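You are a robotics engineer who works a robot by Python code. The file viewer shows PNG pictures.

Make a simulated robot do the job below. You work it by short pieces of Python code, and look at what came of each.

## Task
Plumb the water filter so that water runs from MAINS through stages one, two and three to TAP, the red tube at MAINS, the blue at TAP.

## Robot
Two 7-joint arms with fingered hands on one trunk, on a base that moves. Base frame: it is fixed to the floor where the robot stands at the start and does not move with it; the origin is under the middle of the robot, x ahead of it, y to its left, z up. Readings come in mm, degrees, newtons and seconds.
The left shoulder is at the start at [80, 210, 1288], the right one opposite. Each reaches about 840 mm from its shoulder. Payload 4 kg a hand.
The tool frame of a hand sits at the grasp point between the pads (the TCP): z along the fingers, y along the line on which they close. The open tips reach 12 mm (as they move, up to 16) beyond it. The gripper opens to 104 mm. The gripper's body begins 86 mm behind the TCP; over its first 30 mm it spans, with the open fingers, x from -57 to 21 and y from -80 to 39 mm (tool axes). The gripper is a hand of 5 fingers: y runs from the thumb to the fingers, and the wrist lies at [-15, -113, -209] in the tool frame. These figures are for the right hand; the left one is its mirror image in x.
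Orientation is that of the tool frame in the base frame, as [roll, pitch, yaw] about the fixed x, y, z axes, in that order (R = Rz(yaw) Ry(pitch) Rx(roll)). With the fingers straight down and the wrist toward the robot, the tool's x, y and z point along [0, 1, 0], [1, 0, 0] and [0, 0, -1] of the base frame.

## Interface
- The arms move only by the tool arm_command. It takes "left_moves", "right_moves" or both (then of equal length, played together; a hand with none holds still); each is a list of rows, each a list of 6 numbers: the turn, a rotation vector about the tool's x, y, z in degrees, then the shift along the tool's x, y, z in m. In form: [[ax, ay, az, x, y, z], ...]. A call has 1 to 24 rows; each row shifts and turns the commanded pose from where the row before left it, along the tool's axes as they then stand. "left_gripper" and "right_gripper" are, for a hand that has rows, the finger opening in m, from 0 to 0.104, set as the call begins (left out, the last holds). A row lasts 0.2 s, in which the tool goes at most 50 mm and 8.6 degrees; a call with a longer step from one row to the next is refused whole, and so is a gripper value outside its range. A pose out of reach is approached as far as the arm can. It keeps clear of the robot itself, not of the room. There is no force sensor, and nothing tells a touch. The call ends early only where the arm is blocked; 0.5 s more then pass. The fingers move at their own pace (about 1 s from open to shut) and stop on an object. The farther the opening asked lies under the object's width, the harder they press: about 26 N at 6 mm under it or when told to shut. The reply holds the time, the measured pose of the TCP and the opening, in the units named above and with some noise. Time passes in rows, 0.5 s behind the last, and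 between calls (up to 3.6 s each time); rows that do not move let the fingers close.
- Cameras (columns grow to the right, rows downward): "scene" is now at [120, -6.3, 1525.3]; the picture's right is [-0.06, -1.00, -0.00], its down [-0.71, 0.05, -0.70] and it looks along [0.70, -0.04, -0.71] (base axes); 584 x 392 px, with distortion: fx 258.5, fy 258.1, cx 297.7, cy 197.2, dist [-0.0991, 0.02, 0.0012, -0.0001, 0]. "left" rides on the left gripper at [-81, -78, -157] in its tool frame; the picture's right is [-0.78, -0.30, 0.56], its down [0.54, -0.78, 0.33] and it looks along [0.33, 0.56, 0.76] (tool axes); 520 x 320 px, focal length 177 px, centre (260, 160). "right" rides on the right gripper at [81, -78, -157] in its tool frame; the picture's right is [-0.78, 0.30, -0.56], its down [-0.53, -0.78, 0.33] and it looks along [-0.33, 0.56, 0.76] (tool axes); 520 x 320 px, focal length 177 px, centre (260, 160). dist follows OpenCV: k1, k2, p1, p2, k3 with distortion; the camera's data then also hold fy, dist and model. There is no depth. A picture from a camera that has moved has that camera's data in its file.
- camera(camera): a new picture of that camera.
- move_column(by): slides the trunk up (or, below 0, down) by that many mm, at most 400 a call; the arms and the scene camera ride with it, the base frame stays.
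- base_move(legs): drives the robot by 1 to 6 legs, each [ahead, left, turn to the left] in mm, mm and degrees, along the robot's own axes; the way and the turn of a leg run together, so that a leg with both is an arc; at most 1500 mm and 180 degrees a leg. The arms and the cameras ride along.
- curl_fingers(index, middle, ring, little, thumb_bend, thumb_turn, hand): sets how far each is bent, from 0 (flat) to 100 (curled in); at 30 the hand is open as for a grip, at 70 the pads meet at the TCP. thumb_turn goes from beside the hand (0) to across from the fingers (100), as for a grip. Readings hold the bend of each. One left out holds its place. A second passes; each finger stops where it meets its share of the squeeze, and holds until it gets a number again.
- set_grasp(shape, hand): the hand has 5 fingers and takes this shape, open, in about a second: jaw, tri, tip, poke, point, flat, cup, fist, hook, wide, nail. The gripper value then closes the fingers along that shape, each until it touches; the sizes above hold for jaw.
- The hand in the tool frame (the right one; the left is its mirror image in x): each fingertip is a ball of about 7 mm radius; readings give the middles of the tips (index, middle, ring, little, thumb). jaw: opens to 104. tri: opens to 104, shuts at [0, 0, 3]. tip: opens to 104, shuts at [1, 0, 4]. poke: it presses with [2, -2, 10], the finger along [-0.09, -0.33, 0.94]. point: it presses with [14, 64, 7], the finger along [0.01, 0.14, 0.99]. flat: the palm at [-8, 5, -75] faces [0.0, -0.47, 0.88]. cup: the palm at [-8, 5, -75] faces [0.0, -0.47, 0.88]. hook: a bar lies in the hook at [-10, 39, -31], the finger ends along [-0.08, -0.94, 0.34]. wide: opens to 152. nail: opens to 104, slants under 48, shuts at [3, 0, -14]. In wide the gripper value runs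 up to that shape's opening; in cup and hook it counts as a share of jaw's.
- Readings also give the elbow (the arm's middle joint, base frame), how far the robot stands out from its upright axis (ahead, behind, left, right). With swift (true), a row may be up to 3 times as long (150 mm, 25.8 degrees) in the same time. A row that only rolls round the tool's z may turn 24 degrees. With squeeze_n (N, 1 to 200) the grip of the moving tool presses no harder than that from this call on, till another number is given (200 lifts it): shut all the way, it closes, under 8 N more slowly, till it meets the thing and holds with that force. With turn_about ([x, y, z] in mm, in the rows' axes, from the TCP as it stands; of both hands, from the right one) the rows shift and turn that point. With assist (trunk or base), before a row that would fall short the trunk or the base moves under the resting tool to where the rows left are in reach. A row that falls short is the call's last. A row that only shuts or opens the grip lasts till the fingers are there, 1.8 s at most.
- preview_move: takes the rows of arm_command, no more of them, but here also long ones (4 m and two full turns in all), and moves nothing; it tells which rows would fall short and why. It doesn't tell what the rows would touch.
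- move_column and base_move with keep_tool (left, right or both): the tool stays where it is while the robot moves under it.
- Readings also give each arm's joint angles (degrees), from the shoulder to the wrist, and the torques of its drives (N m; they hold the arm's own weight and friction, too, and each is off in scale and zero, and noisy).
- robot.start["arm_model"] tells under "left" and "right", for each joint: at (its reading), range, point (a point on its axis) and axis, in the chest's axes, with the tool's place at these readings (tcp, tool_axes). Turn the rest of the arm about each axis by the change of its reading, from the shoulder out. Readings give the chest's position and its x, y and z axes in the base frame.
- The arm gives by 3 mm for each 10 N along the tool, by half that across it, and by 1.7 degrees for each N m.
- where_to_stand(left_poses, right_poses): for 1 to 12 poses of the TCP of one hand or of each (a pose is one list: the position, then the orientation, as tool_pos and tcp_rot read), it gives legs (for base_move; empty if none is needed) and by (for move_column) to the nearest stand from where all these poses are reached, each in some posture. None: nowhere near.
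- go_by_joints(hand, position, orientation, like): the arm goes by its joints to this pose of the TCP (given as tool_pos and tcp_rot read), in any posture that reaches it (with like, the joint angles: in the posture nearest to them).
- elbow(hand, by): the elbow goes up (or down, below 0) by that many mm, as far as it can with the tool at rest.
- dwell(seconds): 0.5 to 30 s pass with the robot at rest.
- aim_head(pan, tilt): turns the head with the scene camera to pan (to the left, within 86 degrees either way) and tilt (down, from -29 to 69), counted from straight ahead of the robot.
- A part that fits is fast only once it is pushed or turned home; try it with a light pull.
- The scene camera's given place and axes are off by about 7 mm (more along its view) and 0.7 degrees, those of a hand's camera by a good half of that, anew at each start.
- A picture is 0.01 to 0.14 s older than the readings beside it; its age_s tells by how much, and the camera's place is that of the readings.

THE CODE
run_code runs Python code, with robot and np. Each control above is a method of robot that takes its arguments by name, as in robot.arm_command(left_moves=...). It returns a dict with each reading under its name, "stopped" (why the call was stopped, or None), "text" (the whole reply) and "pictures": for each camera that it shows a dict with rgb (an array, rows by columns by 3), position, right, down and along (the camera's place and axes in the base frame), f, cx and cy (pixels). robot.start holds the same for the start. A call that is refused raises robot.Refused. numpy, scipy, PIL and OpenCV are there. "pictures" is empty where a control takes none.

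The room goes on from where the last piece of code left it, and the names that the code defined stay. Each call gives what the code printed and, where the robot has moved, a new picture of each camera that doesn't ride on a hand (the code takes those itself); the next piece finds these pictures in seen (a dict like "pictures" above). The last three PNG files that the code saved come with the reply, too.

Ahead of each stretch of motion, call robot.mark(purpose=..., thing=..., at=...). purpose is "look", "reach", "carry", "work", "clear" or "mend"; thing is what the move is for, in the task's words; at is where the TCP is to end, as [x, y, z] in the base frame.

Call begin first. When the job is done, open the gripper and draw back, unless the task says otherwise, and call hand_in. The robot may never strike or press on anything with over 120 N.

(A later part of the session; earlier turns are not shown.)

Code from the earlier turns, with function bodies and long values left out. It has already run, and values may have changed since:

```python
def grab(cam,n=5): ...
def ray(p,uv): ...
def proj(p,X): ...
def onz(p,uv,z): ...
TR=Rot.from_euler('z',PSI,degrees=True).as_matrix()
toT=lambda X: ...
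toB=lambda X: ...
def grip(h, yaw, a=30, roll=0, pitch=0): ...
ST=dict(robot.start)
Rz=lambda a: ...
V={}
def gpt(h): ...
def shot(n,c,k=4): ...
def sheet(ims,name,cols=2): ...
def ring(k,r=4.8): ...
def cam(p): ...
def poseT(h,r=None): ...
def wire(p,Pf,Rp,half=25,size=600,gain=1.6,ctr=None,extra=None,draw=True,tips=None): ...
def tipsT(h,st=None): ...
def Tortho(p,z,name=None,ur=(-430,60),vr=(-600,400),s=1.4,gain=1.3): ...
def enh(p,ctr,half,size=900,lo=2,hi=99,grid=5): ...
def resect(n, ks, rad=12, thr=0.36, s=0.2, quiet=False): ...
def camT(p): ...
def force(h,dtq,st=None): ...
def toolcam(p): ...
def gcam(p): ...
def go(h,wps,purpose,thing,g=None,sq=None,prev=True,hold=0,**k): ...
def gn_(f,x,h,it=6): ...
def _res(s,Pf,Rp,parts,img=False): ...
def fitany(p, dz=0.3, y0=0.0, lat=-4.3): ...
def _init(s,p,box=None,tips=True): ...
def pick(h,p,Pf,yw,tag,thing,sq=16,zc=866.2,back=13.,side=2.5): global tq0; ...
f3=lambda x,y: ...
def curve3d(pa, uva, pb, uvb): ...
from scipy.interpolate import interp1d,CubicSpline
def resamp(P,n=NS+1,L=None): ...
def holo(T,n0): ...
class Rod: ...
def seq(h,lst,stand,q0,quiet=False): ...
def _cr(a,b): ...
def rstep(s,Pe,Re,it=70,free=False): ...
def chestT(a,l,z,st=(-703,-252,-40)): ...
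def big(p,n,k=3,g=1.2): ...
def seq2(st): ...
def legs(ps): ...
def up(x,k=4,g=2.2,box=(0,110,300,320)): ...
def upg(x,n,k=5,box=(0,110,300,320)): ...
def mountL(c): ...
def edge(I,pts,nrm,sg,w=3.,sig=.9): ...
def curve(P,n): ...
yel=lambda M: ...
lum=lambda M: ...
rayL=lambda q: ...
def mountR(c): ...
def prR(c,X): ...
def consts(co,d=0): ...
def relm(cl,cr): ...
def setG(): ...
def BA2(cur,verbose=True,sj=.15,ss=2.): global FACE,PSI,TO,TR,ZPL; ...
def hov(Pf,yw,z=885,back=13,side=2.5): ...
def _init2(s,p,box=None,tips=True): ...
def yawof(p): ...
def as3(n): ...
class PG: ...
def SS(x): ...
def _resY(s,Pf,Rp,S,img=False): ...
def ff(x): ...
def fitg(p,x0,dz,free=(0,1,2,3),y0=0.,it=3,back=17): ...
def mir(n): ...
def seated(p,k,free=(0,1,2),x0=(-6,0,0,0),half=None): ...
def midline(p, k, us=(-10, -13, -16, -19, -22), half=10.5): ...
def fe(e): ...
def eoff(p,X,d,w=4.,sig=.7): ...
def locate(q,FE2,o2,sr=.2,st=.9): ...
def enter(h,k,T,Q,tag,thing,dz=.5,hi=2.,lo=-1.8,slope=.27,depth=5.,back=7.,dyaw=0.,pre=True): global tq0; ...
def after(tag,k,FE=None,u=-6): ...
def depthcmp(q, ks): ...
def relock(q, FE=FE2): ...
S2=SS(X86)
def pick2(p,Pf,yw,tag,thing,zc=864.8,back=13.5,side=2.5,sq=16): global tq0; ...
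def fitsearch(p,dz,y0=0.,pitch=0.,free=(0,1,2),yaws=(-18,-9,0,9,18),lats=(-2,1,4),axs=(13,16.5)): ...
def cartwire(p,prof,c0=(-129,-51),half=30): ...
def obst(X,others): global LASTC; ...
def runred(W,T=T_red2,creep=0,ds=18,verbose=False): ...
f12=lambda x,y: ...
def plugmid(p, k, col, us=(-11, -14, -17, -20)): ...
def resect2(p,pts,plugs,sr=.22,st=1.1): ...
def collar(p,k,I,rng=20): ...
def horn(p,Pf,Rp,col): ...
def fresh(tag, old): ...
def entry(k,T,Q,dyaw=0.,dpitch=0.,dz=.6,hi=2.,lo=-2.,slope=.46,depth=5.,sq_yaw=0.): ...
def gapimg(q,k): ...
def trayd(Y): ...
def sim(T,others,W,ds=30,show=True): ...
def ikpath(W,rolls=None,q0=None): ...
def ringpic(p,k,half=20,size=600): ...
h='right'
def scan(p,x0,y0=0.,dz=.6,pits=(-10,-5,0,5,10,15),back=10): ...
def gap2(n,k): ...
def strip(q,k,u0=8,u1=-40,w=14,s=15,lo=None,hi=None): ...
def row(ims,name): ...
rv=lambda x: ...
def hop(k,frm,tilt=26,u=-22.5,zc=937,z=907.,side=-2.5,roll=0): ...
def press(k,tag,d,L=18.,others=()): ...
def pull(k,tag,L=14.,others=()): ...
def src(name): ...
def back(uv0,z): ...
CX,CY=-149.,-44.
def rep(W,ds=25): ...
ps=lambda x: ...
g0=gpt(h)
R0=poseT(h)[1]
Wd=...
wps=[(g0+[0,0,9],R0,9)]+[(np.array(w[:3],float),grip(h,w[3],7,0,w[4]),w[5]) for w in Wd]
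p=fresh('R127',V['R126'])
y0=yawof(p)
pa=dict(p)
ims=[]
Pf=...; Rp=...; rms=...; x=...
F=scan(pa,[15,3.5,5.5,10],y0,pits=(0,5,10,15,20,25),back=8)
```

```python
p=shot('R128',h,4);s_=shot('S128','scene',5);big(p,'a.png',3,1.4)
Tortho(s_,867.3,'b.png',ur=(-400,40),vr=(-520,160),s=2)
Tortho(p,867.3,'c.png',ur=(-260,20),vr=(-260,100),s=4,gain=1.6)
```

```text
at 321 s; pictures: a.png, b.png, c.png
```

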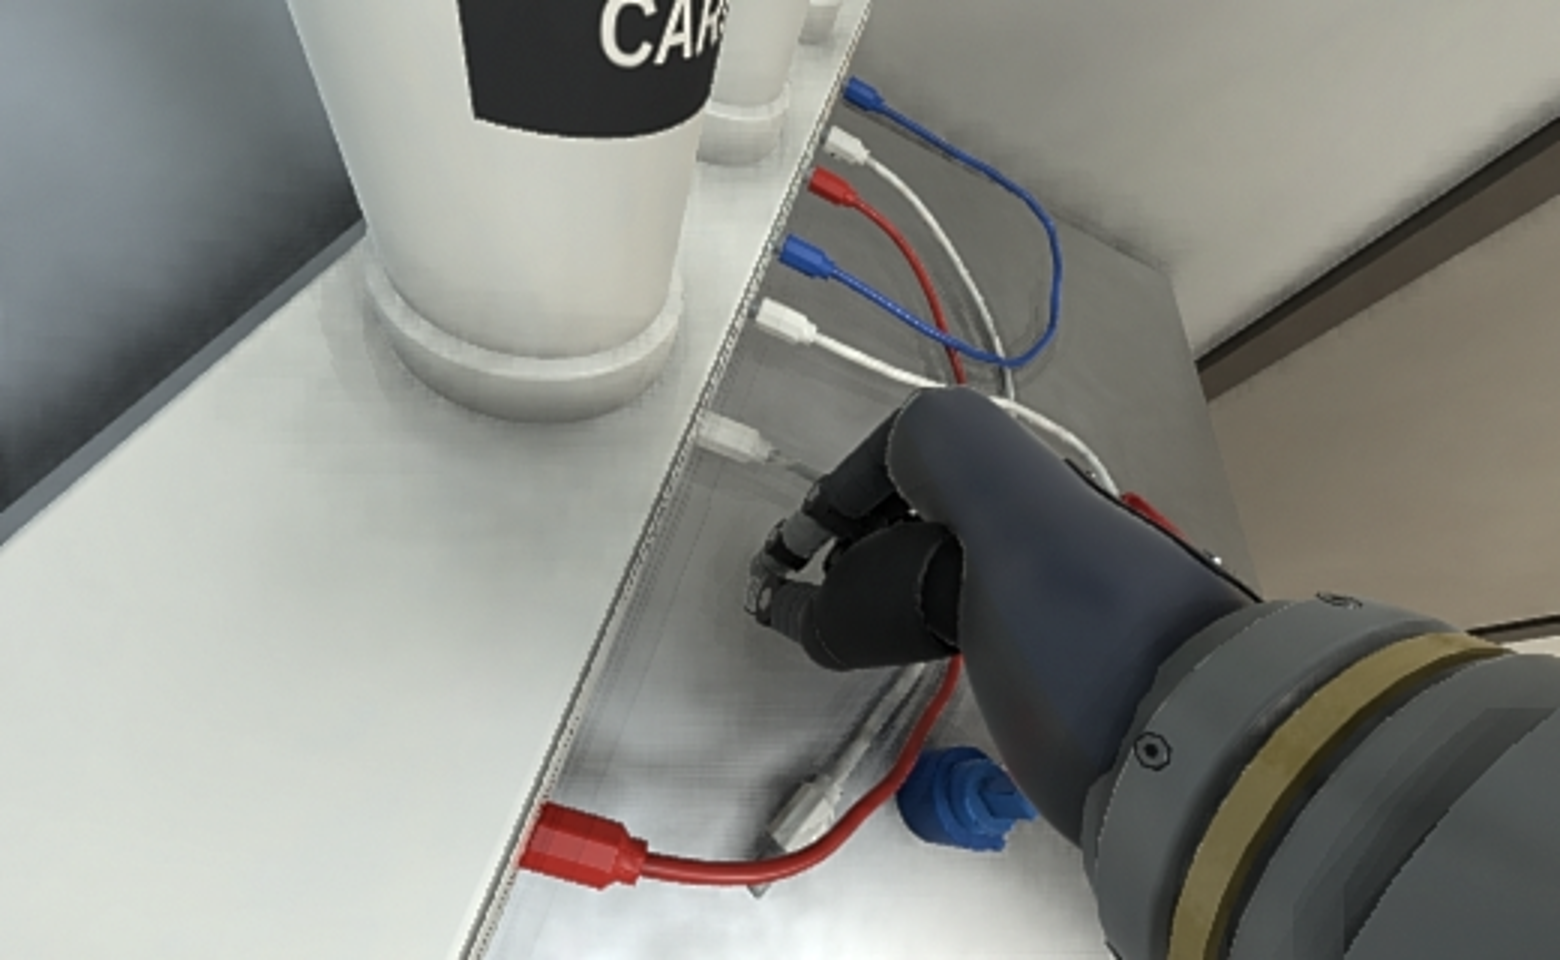

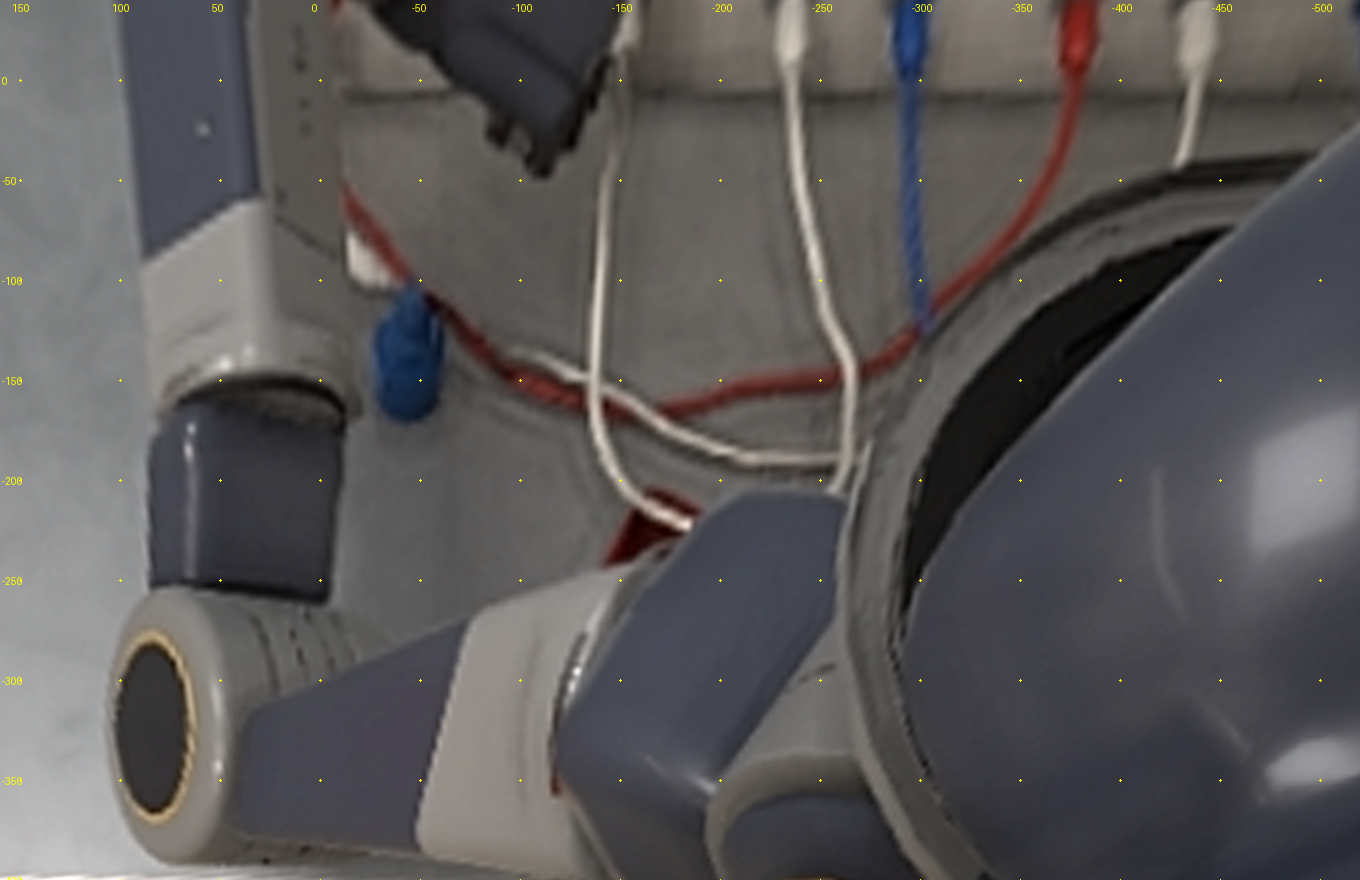

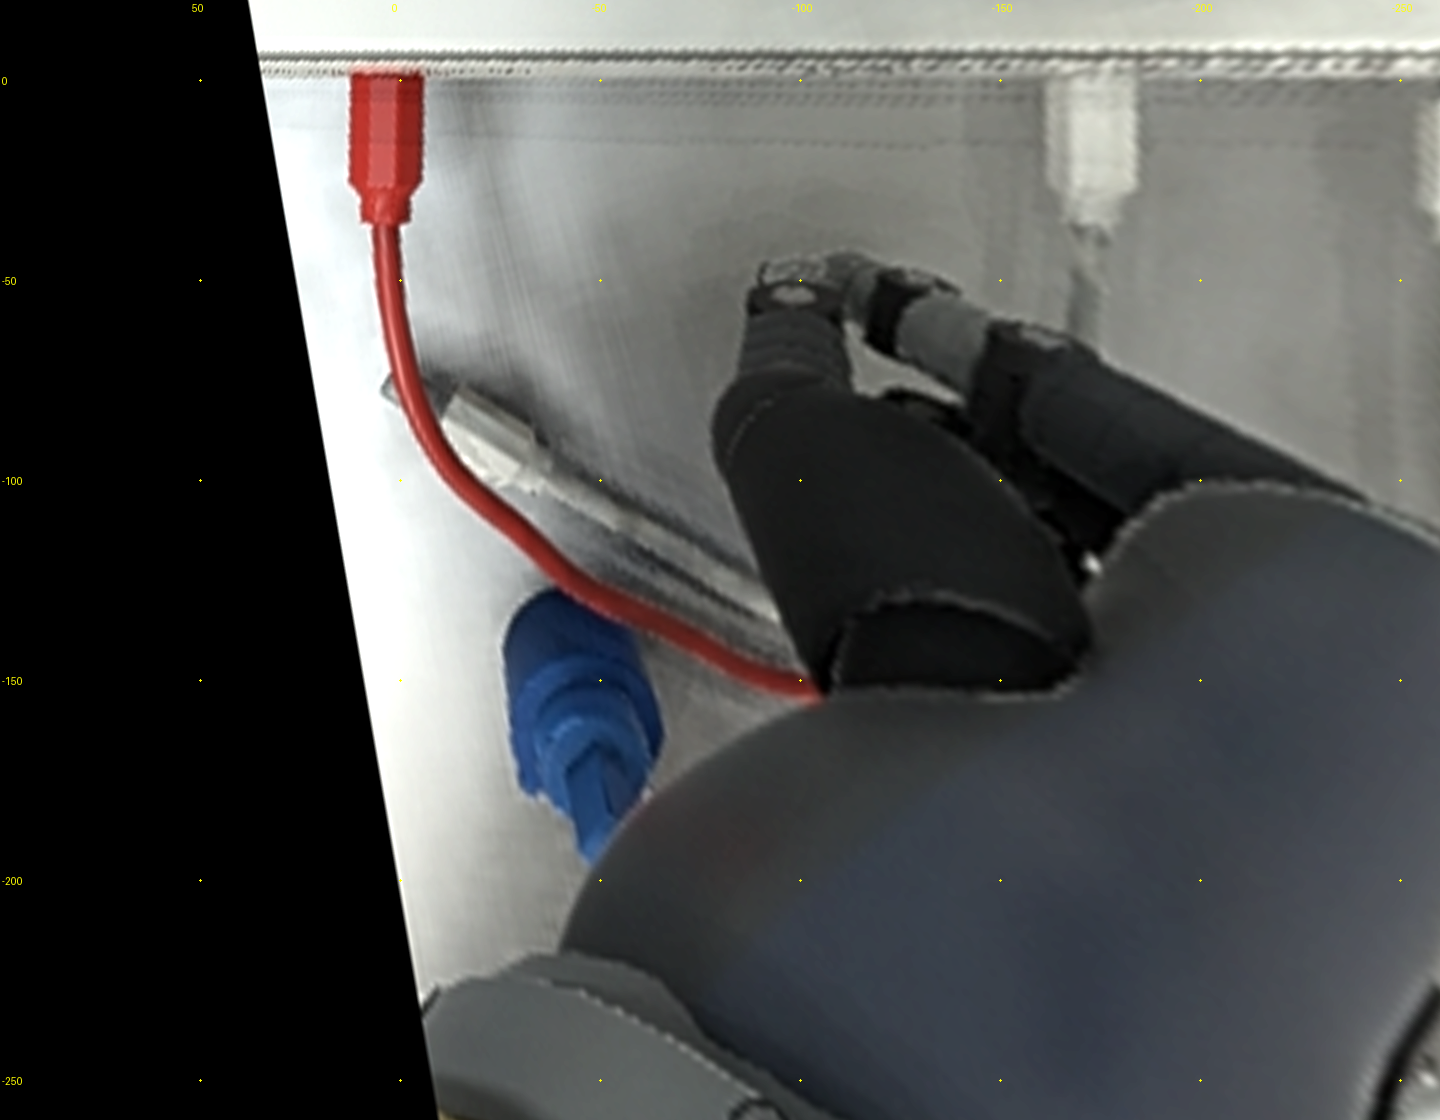

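```python
p=V['R128'];o=resect2(p,[],[('MAINS','red'),('3out','blue'),('1in','red'),('TAP','blue')])
c=cam(p);cs=cam(V['S128'])
# red centre line in the hand picture (3x px), intersected with the surface of the head camera's rays
hp=np.array([(660,867),(700,873),(740,875),(780,868),(815,853),(850,825),(880,795),(905,762),(930,720),(948,685)])/3-1/3
so=np.array([(-40,-6),(-60,-14),(-75,-25),(-90,-36),(-105,-50),(-118,-64),(-130,-77),(-142,-89),(-151,-103),(-158,-118),(-163,-135)],float)
so_=interp1d(np.arange(len(so)),so,axis=0,kind='cubic')(np.linspace(0,len(so)-1,400));suv=proj(cs,toB(np.c_[so_,np.full(400,867.3)]))
RED=[]
for uv in hp:
    zs=np.arange(862,915,.25);X=np.array([onz(c,uv,z) for z in zs]);D=np.linalg.norm(proj(cs,X)[:,None]-suv[None],axis=2).min(1);i=D.argmin();RED.append(toT(X[i]));print(np.round(RED[-1],1),round(D[i],2))
RED=np.array(RED)
F=PG(p,(267,272));x=np.array([-82.,-12.5,58])
for i in range(3):
    F.setmask(*ps(x),S2,back=26);x,rms,sd=gn_(lambda x:F.res(*ps(x),S2),x,[.25,.25,1],3);print(x,rms)
X128=x
cyl=[np.c_[CX+r*np.cos(np.linspace(0,6.283,30)),CY+r*np.sin(np.linspace(0,6.283,30)),np.full(30,z)] for r,z in((17.5,860.3),(17.5,886),(12.5,895.5),(5,919.5))]
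sheet([enh(p,(285,265),55,900),wire(p,*ps(x),half=55,size=900,gain=1.4,ctr=(285,265),extra=cyl)],'a.png',2)
for n in('R123','R120','R116','R126'): print(n,V[n]['st']['right_fingertips'])
```

```text
[('MAINS', np.float64(0.7), np.float64(14.3)), ('3out', np.float64(0.57), np.float64(14.4)), ('1in', np.float64(0.42), np.float64(13.3)), ('TAP', np.float64(0.32), np.float64(14.3))]
e [ 0.02  0.01 -0.    0.13 -0.51  0.33] res [-0.1 -0.2  0.   0.2] g [-42.95 -93.17 906.44] [ 0.02 -0.69  0.04]
[-41.6   2.6 869.7] 2.7
[-52.5   0.7 881.7] 2.28
[-62.4  -2.  892.5] 1.56
[-71.3  -6.7 902. ] 0.18
[-83.5 -12.7 897.7] 0.04
[-95.5 -22.9 895. ] 0.04
[-107.7  -34.7  890.5] 0.04
[-119.2  -48.7  885.7] 0.04
[-132.2  -68.1  880.2] 0.06
[-144.9  -87.5  872.5] 0.02
[-80.9  -11.57  55.6 ] 0.35202874323294103
[-80.62 -11.28  54.36] 0.35400472255129795
[-80.59 -11.04  52.02] 0.3416206161738317
R123 [[0.7, 22.8, 4.1], [-7.8, -3.4, -47.2], [-25.0, -7.0, -56.3], [-35.8, -7.7, -62.3], [0.2, -24.5, 2.9]]
R120 [[0.1, 21.2, 4.4], [-9.3, -3.6, -46.7], [-24.8, -6.8, -54.9], [-35.7, -7.4, -62.5], [-0.8, -22.0, 2.9]]
R116 [[-0.2, 18.4, 3.6], [-8.8, -4.3, -46.4], [-24.9, -7.6, -56.2], [-36.0, -8.6, -62.4], [1.7, -20.3, 3.4]]
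R126 [[0.2, 8.6, 4.0], [-8.3, -2.0, -58.4], [-25.2, -3.7, -66.0], [-37.0, -5.1, -70.7], [-0.2, -14.7, 3.4]]
at 321 s; pictures: a.png
```

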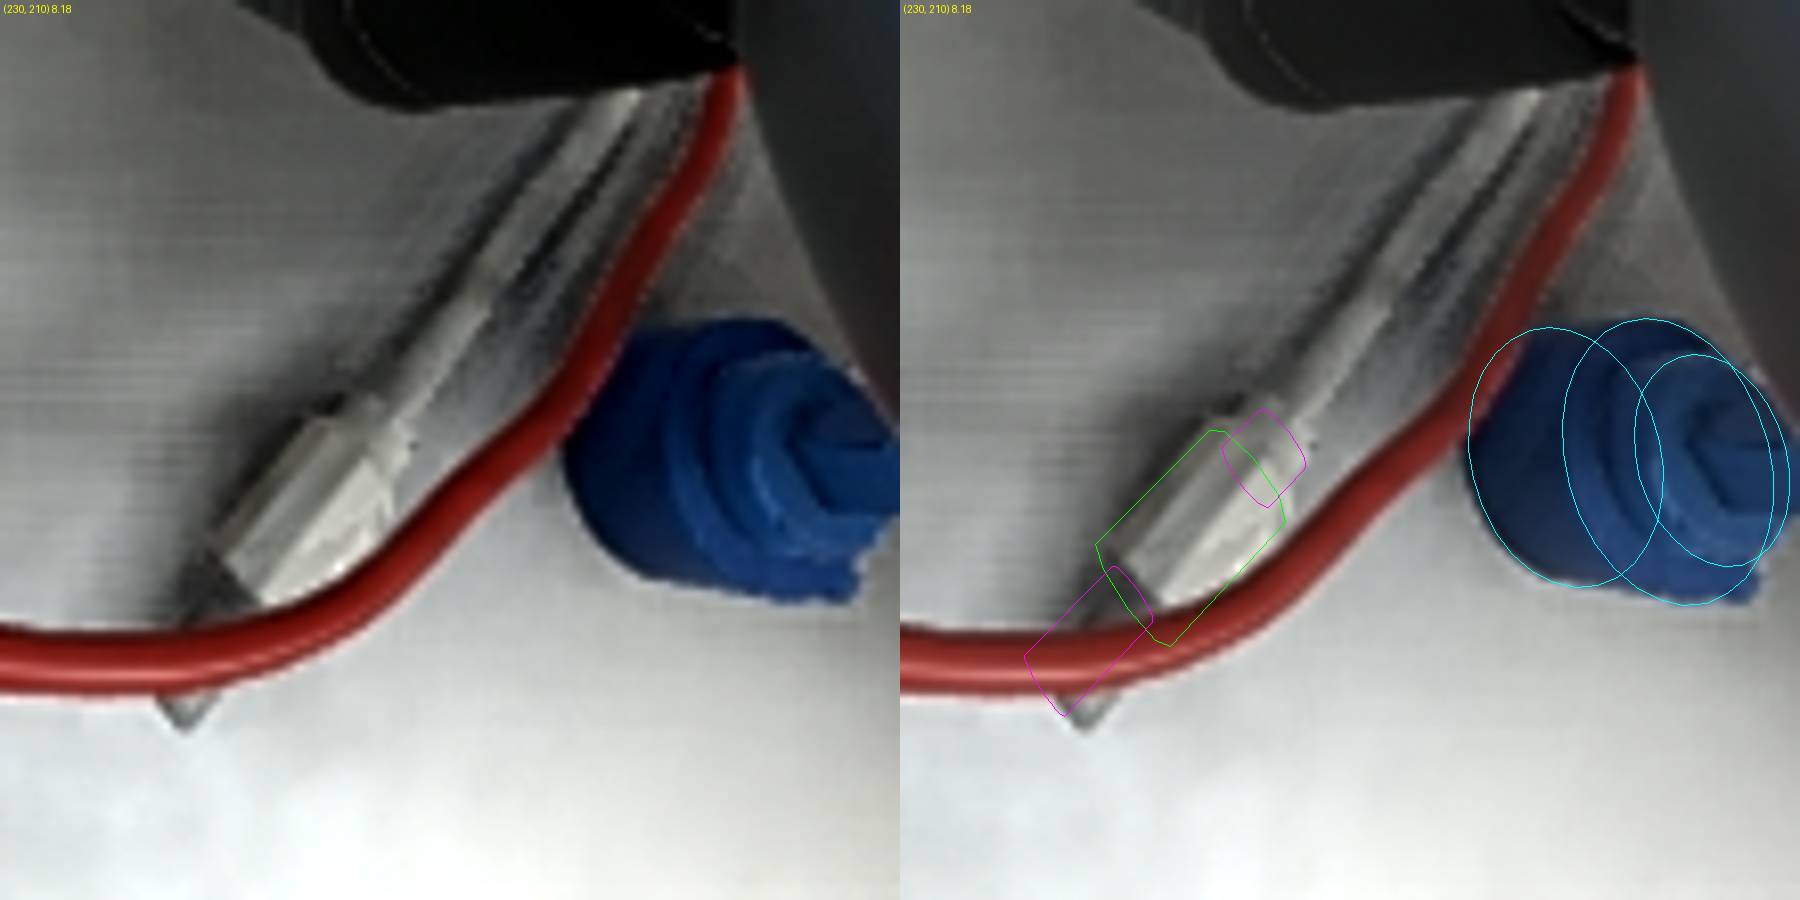

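```python
def toolpt(p,uv,x):
    P,R=toolcam(p);o,v=ray(cam(p),uv);o=R.T@(toT(o)-P);v=R.T@(TR.T@v);return o+v*(x-o[0])/v[0]
p=V['R123']
for nm,uv,x in[('index tip',(262,176.5),.7),('index DIP hub',(265.5,163.5),7),('index PIP hub',(279.5,149),11),('middle hub',(279.3,184.5),-3),('thumb hub',(250,218),7),('thumb MCP',(272,226),12)]:
    print(nm,np.round(toolpt(p,uv,x),1))
sheet([enh(p,(285,185),55,900,hi=70),enh(V['R120'],(285,185),55,900,hi=70)],'a.png',2)
# the right hand as the other cameras have seen it
P,R=poseT(h);print(P)
pl=shot('L128','left',3);big(pl,'b.png',2)
```

```text
index tip [ 0.7 20.   2. ]
index DIP hub [ 7.  31.1 -8. ]
index PIP hub [ 11.   36.6 -35.4]
middle hub [ -3.    2.5 -31.4]
thumb hub [  7.  -34.6 -14.6]
thumb MCP [ 12.  -46.1 -58.2]
[-46.07 -91.12 910.94]
at 321 s; pictures: a.png, b.png
```

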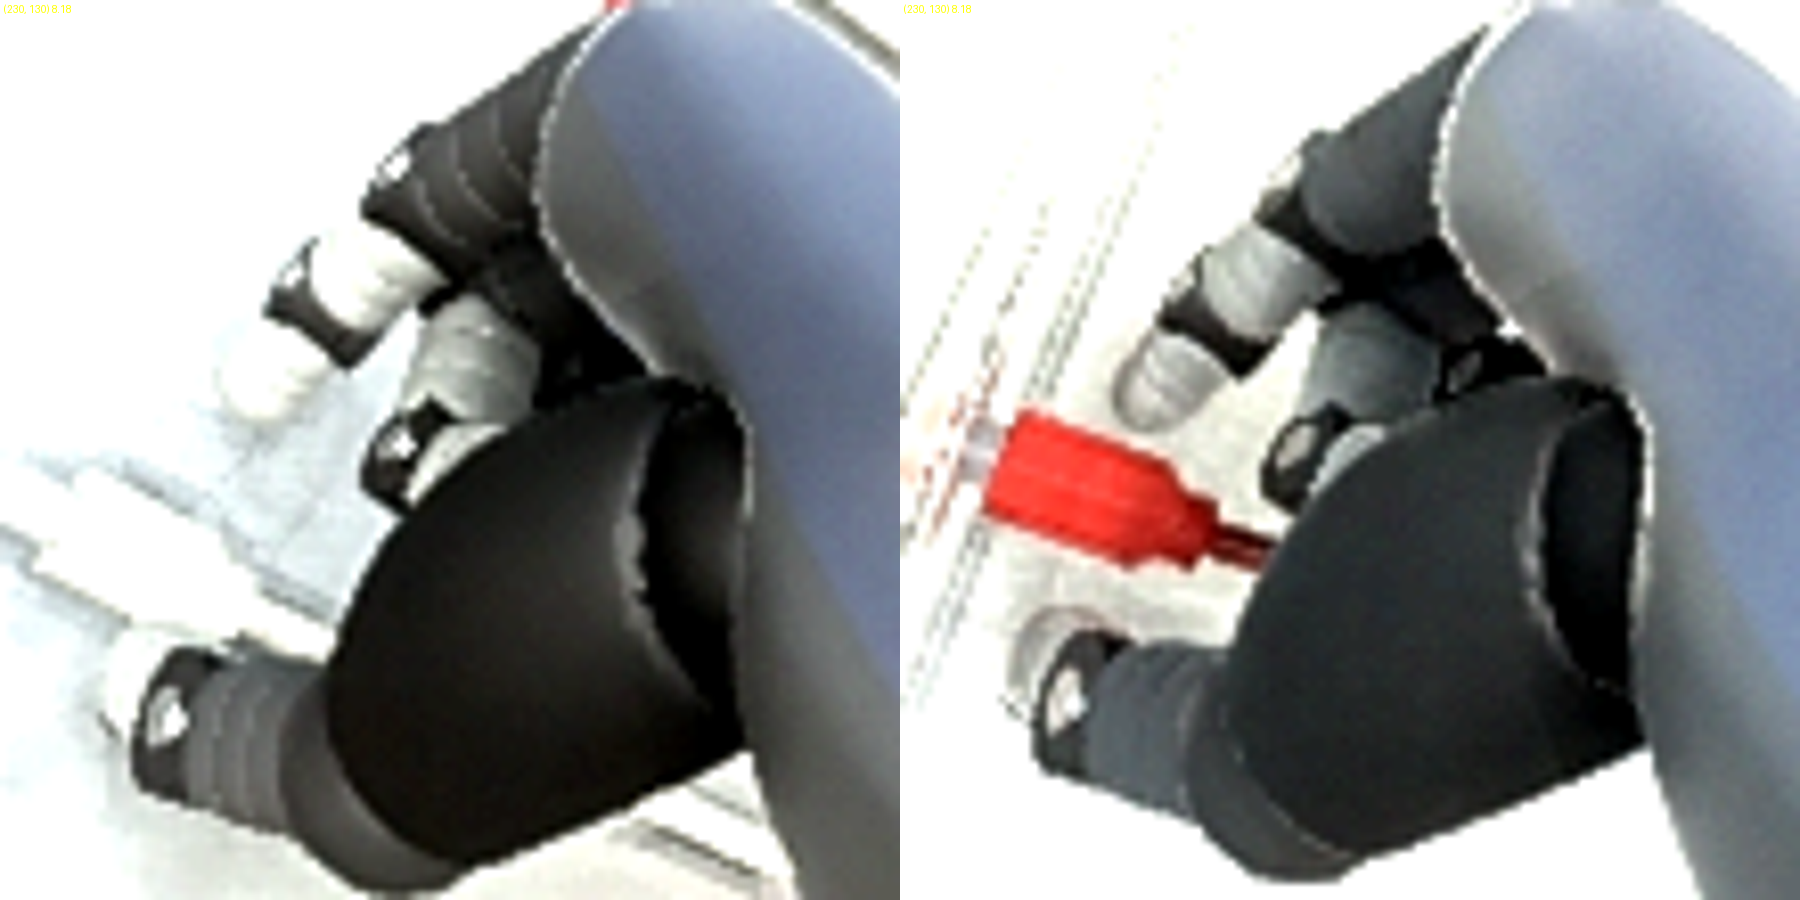

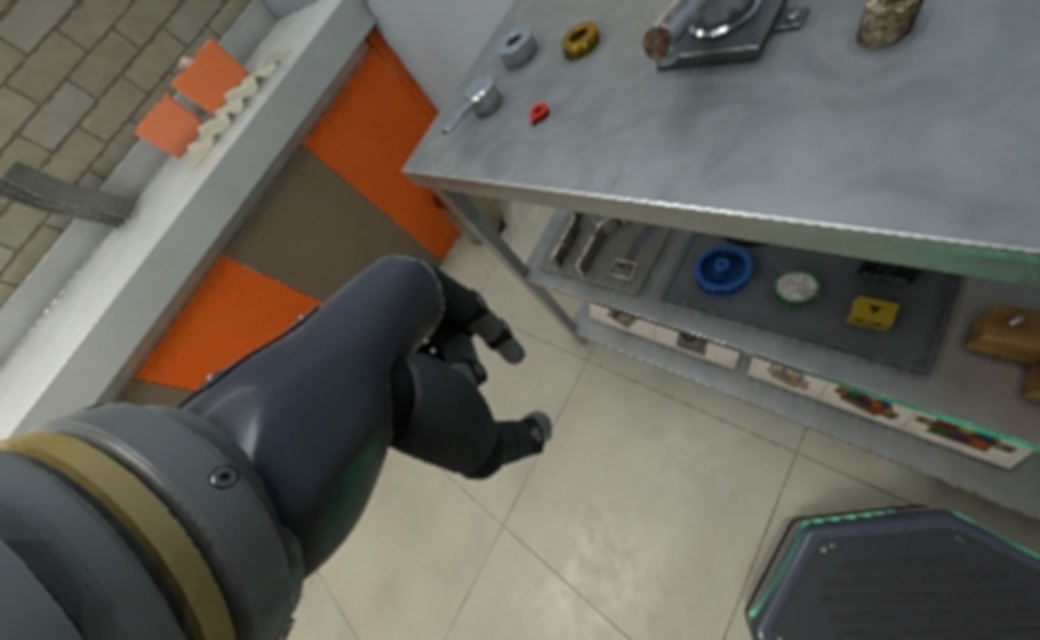

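```python
Pw,yw=np.array([-82.,-12,ZPL]),60.
g0=gpt(h);R0=poseT(h)[1];Hh=hov(Pw,yw,z=914,back=11.5,side=2.);print(Hh)
wps=[(g0+[-10,12,17],grip(h,8,14),22),(Hh+[12,-18,12],grip(h,44,9),30),(Hh,grip(h,yw,7),18)]
go(h,wps,'mend','fallen end of the white tube from 1 OUT',g=25,wmax=8.4,ease=False)
p=shot('R129',h,3);print(gcam(p),ST['right_fingertips'][0],ST['right_fingertips'][4]);big(p,'b.png',2)
ft=tipsT(h,p['st'])[[0,4]];print(ft)
dn=[np.c_[X_[0]+7*np.cos(np.linspace(0,6.283,30)),X_[1]+7*np.sin(np.linspace(0,6.283,30)),np.full(30,z)] for X_ in ft for z in(868,)]
sheet([enh(p,(250,200),45,800),wire(p,Pw,Rz(yw),half=45,size=800,gain=1.4,ctr=(250,200),extra=dn+[RED[3:]])],'a.png',2)
```

```text
[-86.02 -22.96 914.  ]
8 rows; pinch [-87.73 -21.92 915.41] err [-1.74  1.03  1.4 ] rot err [ 0.16 -0.25 -0.15] open 22.6 q [-26.2, 28.0, 49.8, 99.2, -41.5, -82.6, 38.8] elb [-469.  -35.  978.]
[-86.   -21.91 915.62] [-0.3, 18.8, 3.3] [-0.3, -20.2, 2.9]
[[ -73.76  -31.87  917.76]
 [-107.51  -12.32  918.06]]
at 323 s; pictures: scene, b.png, a.png
```

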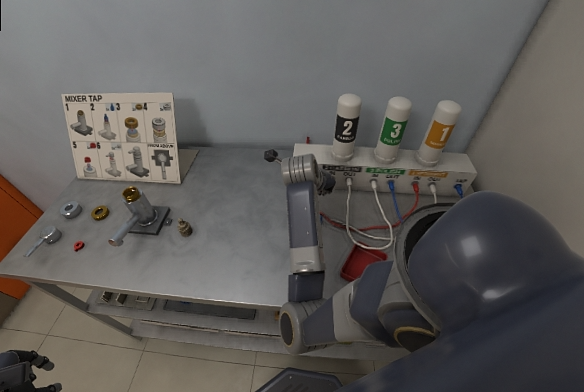

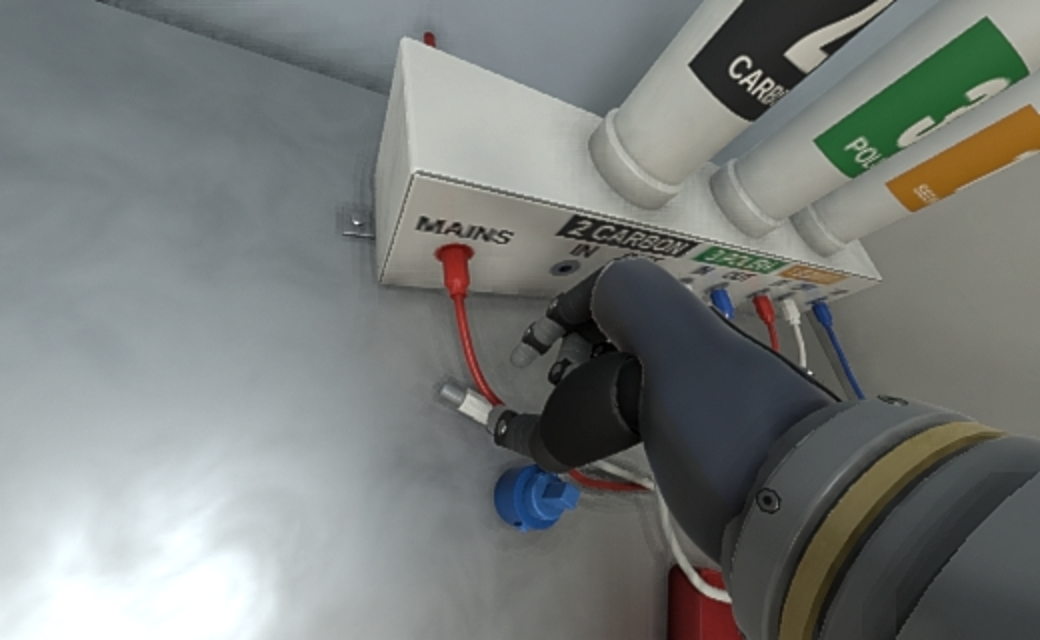

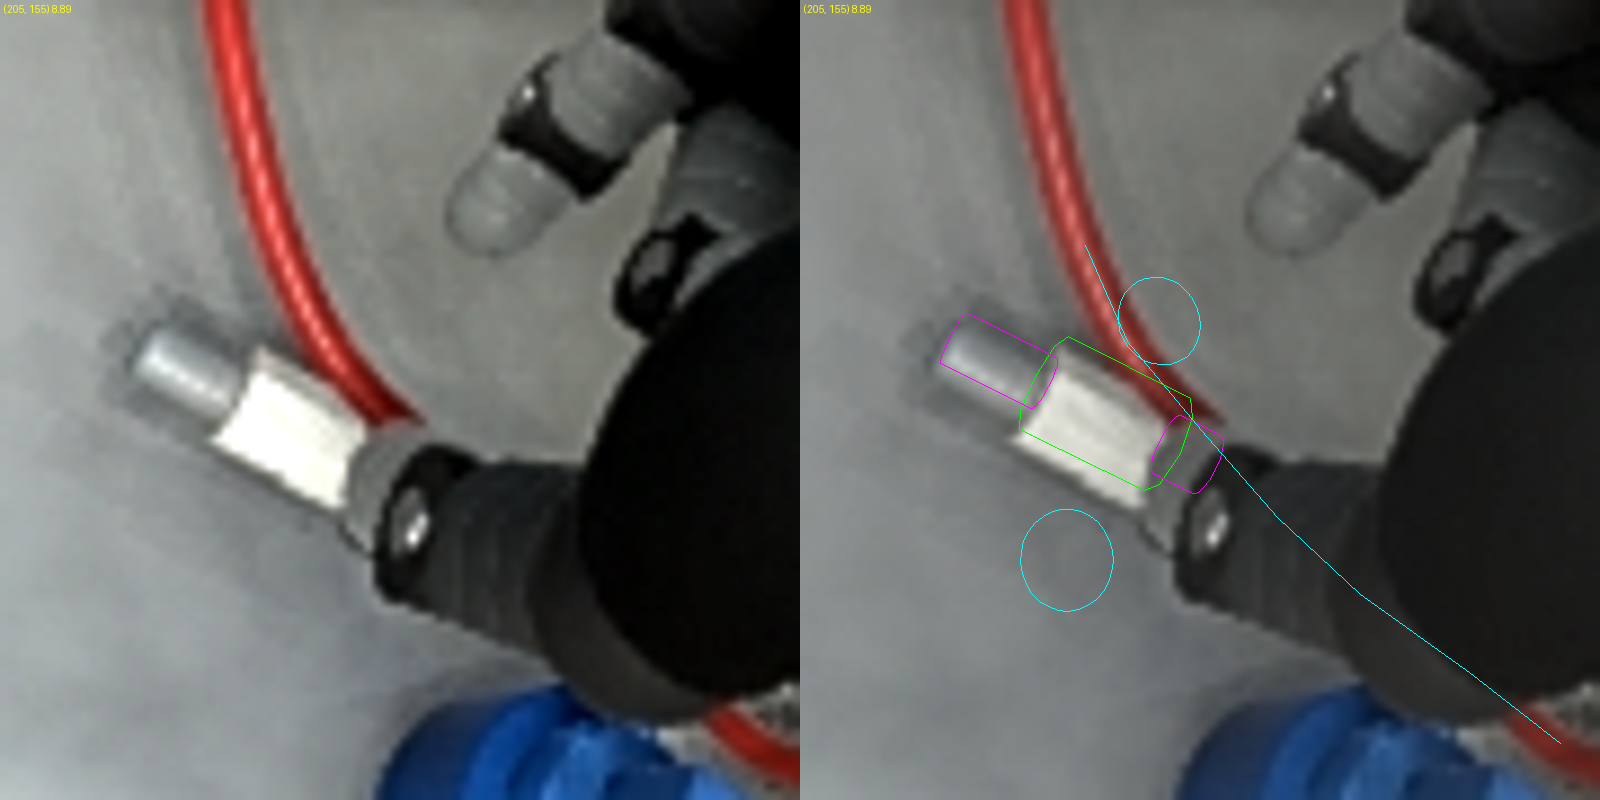

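```python
g0=gpt(h);tq0=np.array(ST['right_joint torques']);A_=np.r_[g0[:2]+[-.8,.5],867.]
wps=[(A_+[0,0,14],grip(h,60,7),18),(A_+[0,0,1.5],grip(h,60,7),9),(A_+[4,-3,0],grip(h,59,7),6),(A_+[19,-21,0],grip(h,48,7),12),(A_+[31,-47,0],grip(h,36,7),12)]
go(h,wps,'mend','fallen end of the white tube from 1 OUT',wmax=8.4,ease=False)
p=shot('R130',h,3);print(gcam(p),force(h,np.array(ST['right_joint torques'])-tq0)[0],ST['right_fingertips'][0],ST['right_fingertips'][4]);big(p,'b.png',2)
sheet([enh(p,(250,195),45,800)],'a.png',1)
```

```text
9 rows; pinch [-58.05 -68.18 868.08] err [-0.5   0.27  1.08] rot err [-0.13  0.11 -0.34] open 23.5 q [-20.6, 33.0, 53.4, 84.2, -55.5, -79.3, 61.5] elb [-445.  -20.  992.]
[-56.28 -69.58 867.6 ] [-2.02 -0.74  3.1 ] [-0.3, 18.8, 3.3] [0.7, -20.9, 2.7]
at 326 s; pictures: scene, b.png, a.png
```

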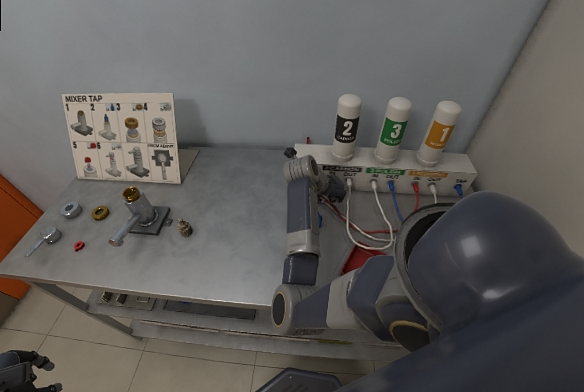

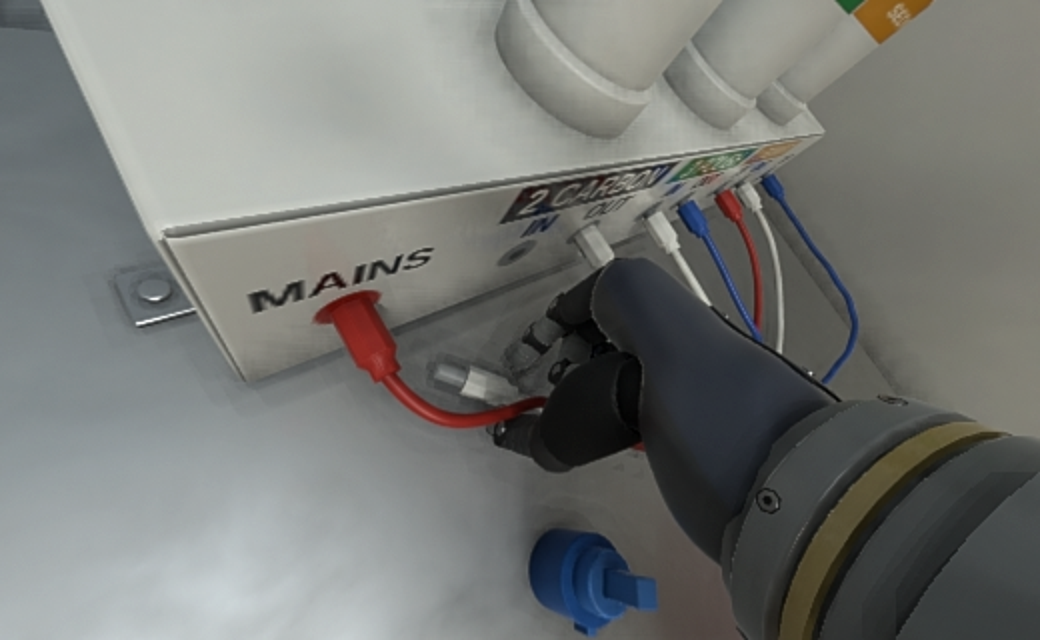

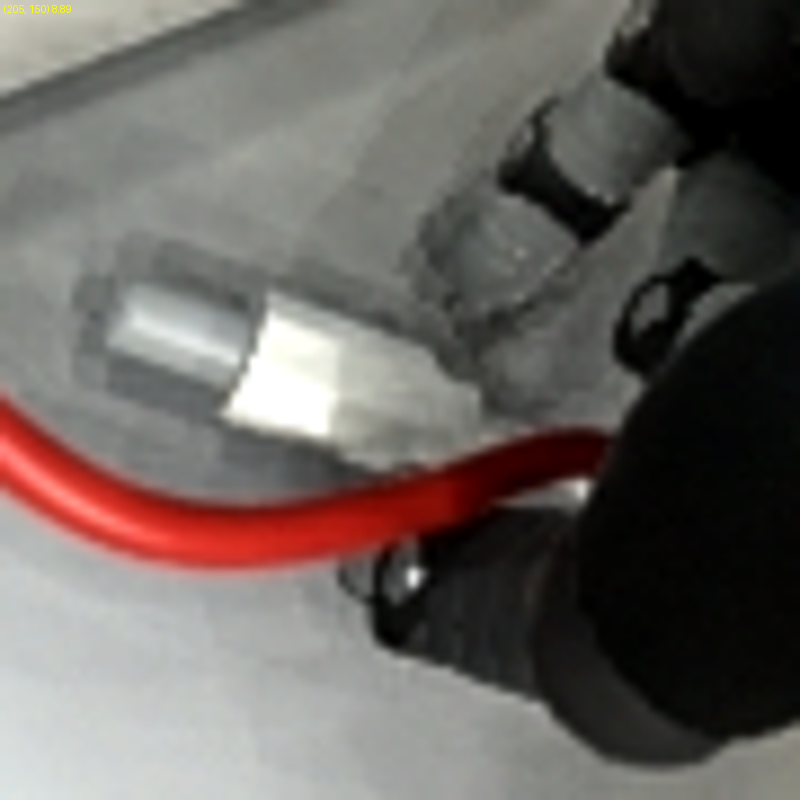

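```python
p=V['R130'];resect('R130',['2in'],thr=.5);c=cam(p)
f0_=toT(onz(c,(231.3,189.5),ZPL));t0_=toT(onz(c,(217,185.3),ZPL));x=np.r_[f0_[:2],np.degrees(np.arctan2(*(t0_-f0_)[1::-1]))];print(x)
F=PG(p,(238,192))
for i in range(3):
    F.setmask(*ps(x),S2,back=14);x,rms,sd=gn_(lambda x:F.res(*ps(x),S2),x,[.25,.25,1],3);print(x,rms)
X130=x.copy();assert -60<x[0]<-30 and -65<x[1]<-35 and 30<x[2]<60
g0=gpt(h);Hh=hov(np.r_[x[:2],ZPL],x[2],z=889,back=12.5);yw=x[2];print(Hh)
wps=[(g0+[0,0,15],grip(h,37,7),12),(np.array([-69,-50,891.]),grip(h,43,7),16),(np.array([-80,-32,902.]),grip(h,48,7),16),(np.array([-78,-35,917.]),grip(h,48,7),15),(Hh+[0,0,22],grip(h,yw,7),22),(Hh,grip(h,yw,7),14)]
go(h,wps,'mend','fallen end of the white tube from 1 OUT',wmax=8.4,ease=False)
p=shot('R131',h,3);print(gcam(p),ST['right_fingertips'][0],ST['right_fingertips'][4]);big(p,'b.png',2)
sheet([enh(p,(250,195),45,800),wire(p,*ps(X130),half=45,size=800,gain=1.4,ctr=(250,195))],'a.png',2)
```

```text
R130 2in [257.96 126.38] [0.18 0.14] 0.43
R130 e [ 0.01 -0.01 -0.   -0.15 -0.1  -0.02] ['2in']
[-41.98 -45.13  46.85]
[-41.57 -45.08  46.57] 0.14619788941266917
[-41.5  -45.12  46.67] 0.14415400831090516
[-41.5  -45.16  46.72] 0.1431620240766718
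[-48.25 -55.98 889.  ]
9 rows; pinch [-47.24 -56.49 888.28] err [ 1.04 -0.53 -0.72] rot err [0.   0.22 0.37] open 24.4 q [-18.6, 33.1, 51.2, 87.6, -48.9, -77.6, 48.1] elb [-442.  -21.  992.]
[-46.5  -57.46 888.66] [-0.3, 18.8, 3.3] [0.7, -20.9, 2.7]
at 328 s; pictures: scene, b.png, a.png
```

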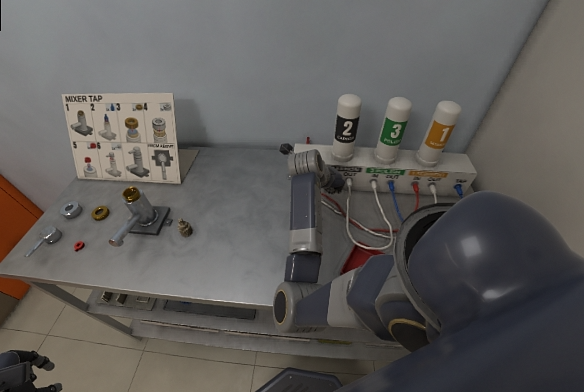

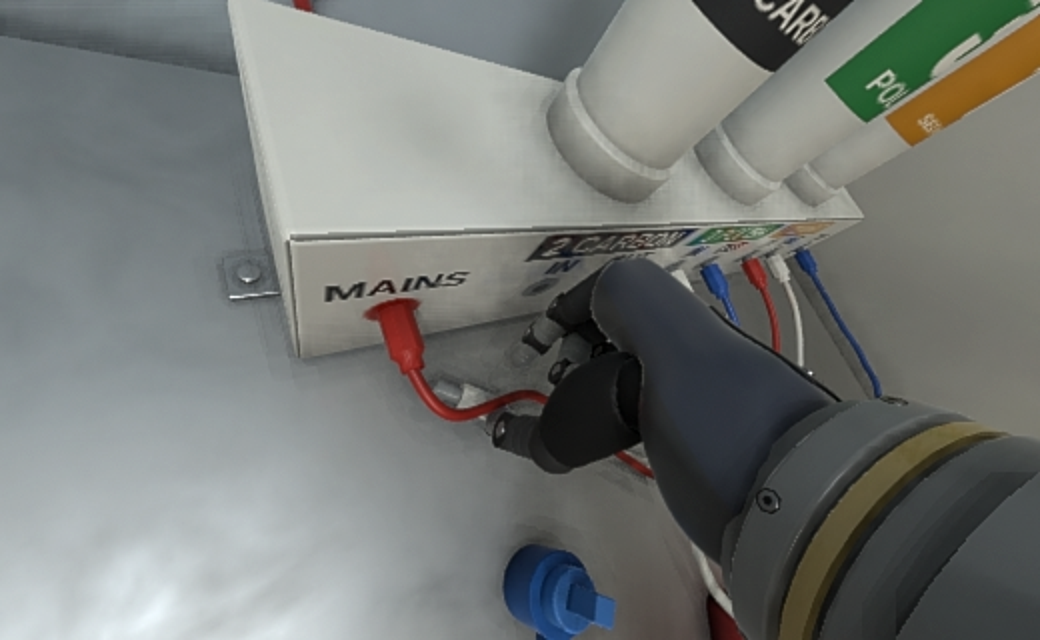

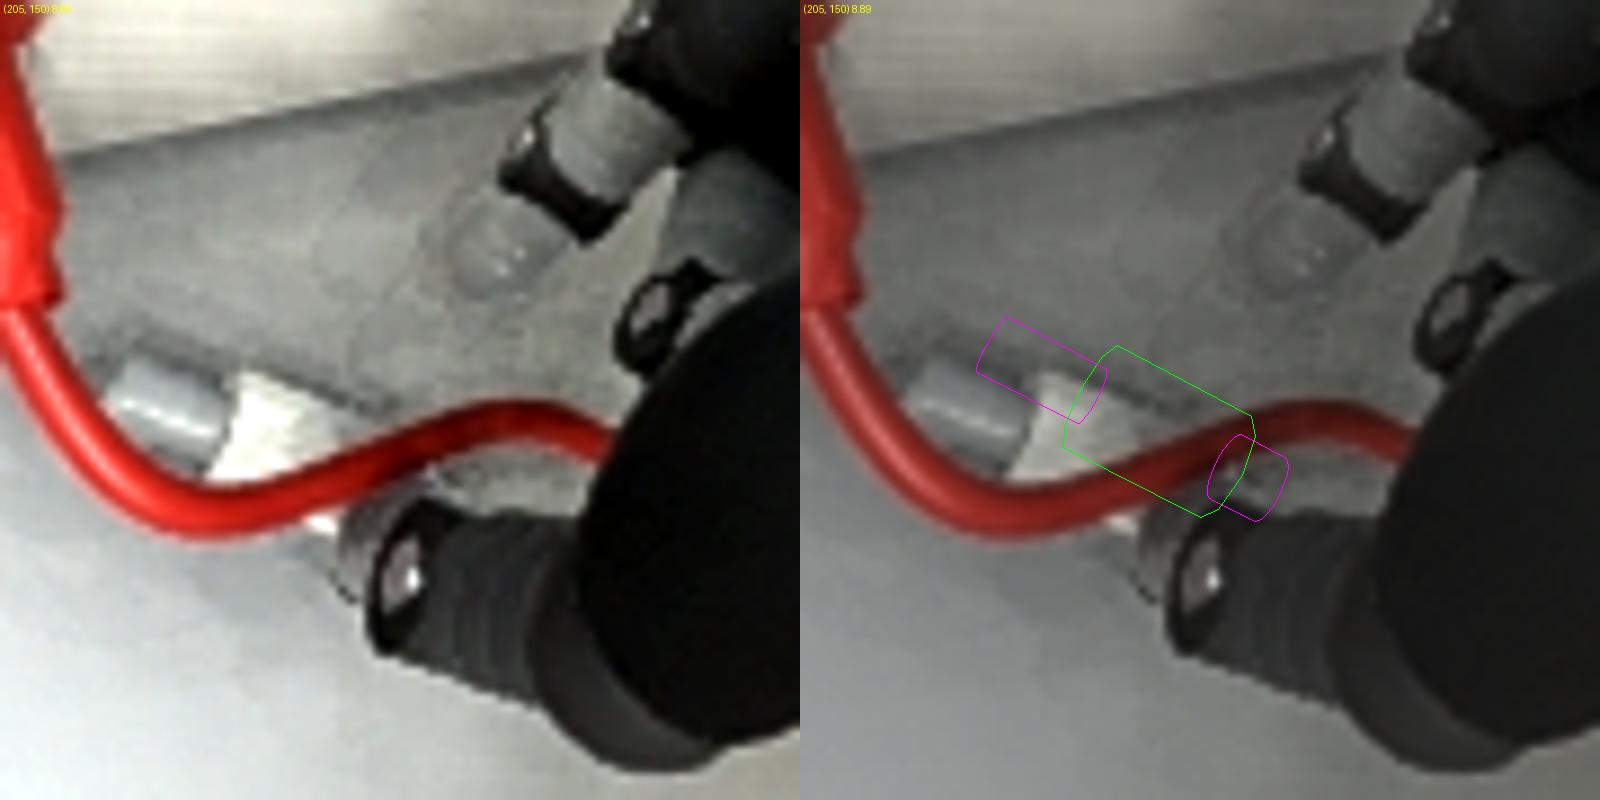

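```python
g0=gpt(h)
wps=[(np.array([-66,-42,895.]),grip(h,47,7),20),(np.array([-85,-26,903.]),grip(h,50,7),18),(np.array([-86,-25,921.]),grip(h,50,7),16),(np.array([-82,-27,938.]),grip(h,48,7),17)]
go(h,wps,'mend','fallen end of the white tube from 1 OUT',wmax=8.4,ease=False)
p=shot('R132',h,3);print(gcam(p),ST['right_fingertips'][0],ST['right_fingertips'][4]);big(p,'b.png',2)
sheet([enh(p,(250,195),55,800),wire(p,*ps([-43,-36,46]),half=55,size=800,gain=1.4,ctr=(250,195),extra=[RED[3:]])],'a.png',2)
```

```text
5 rows; pinch [-81.16 -28.91 938.92] err [ 0.83 -1.91  0.91] rot err [-0.06 -0.13 -0.05] open 22.6 q [-25.7, 35.1, 49.5, 96.4, -52.9, -87.1, 46.8] elb [-452.   -7.  996.]
[-80.52 -27.69 937.36] [-0.3, 18.8, 3.3] [0.1, -20.8, 2.7]
at 330 s; pictures: scene, b.png, a.png
```

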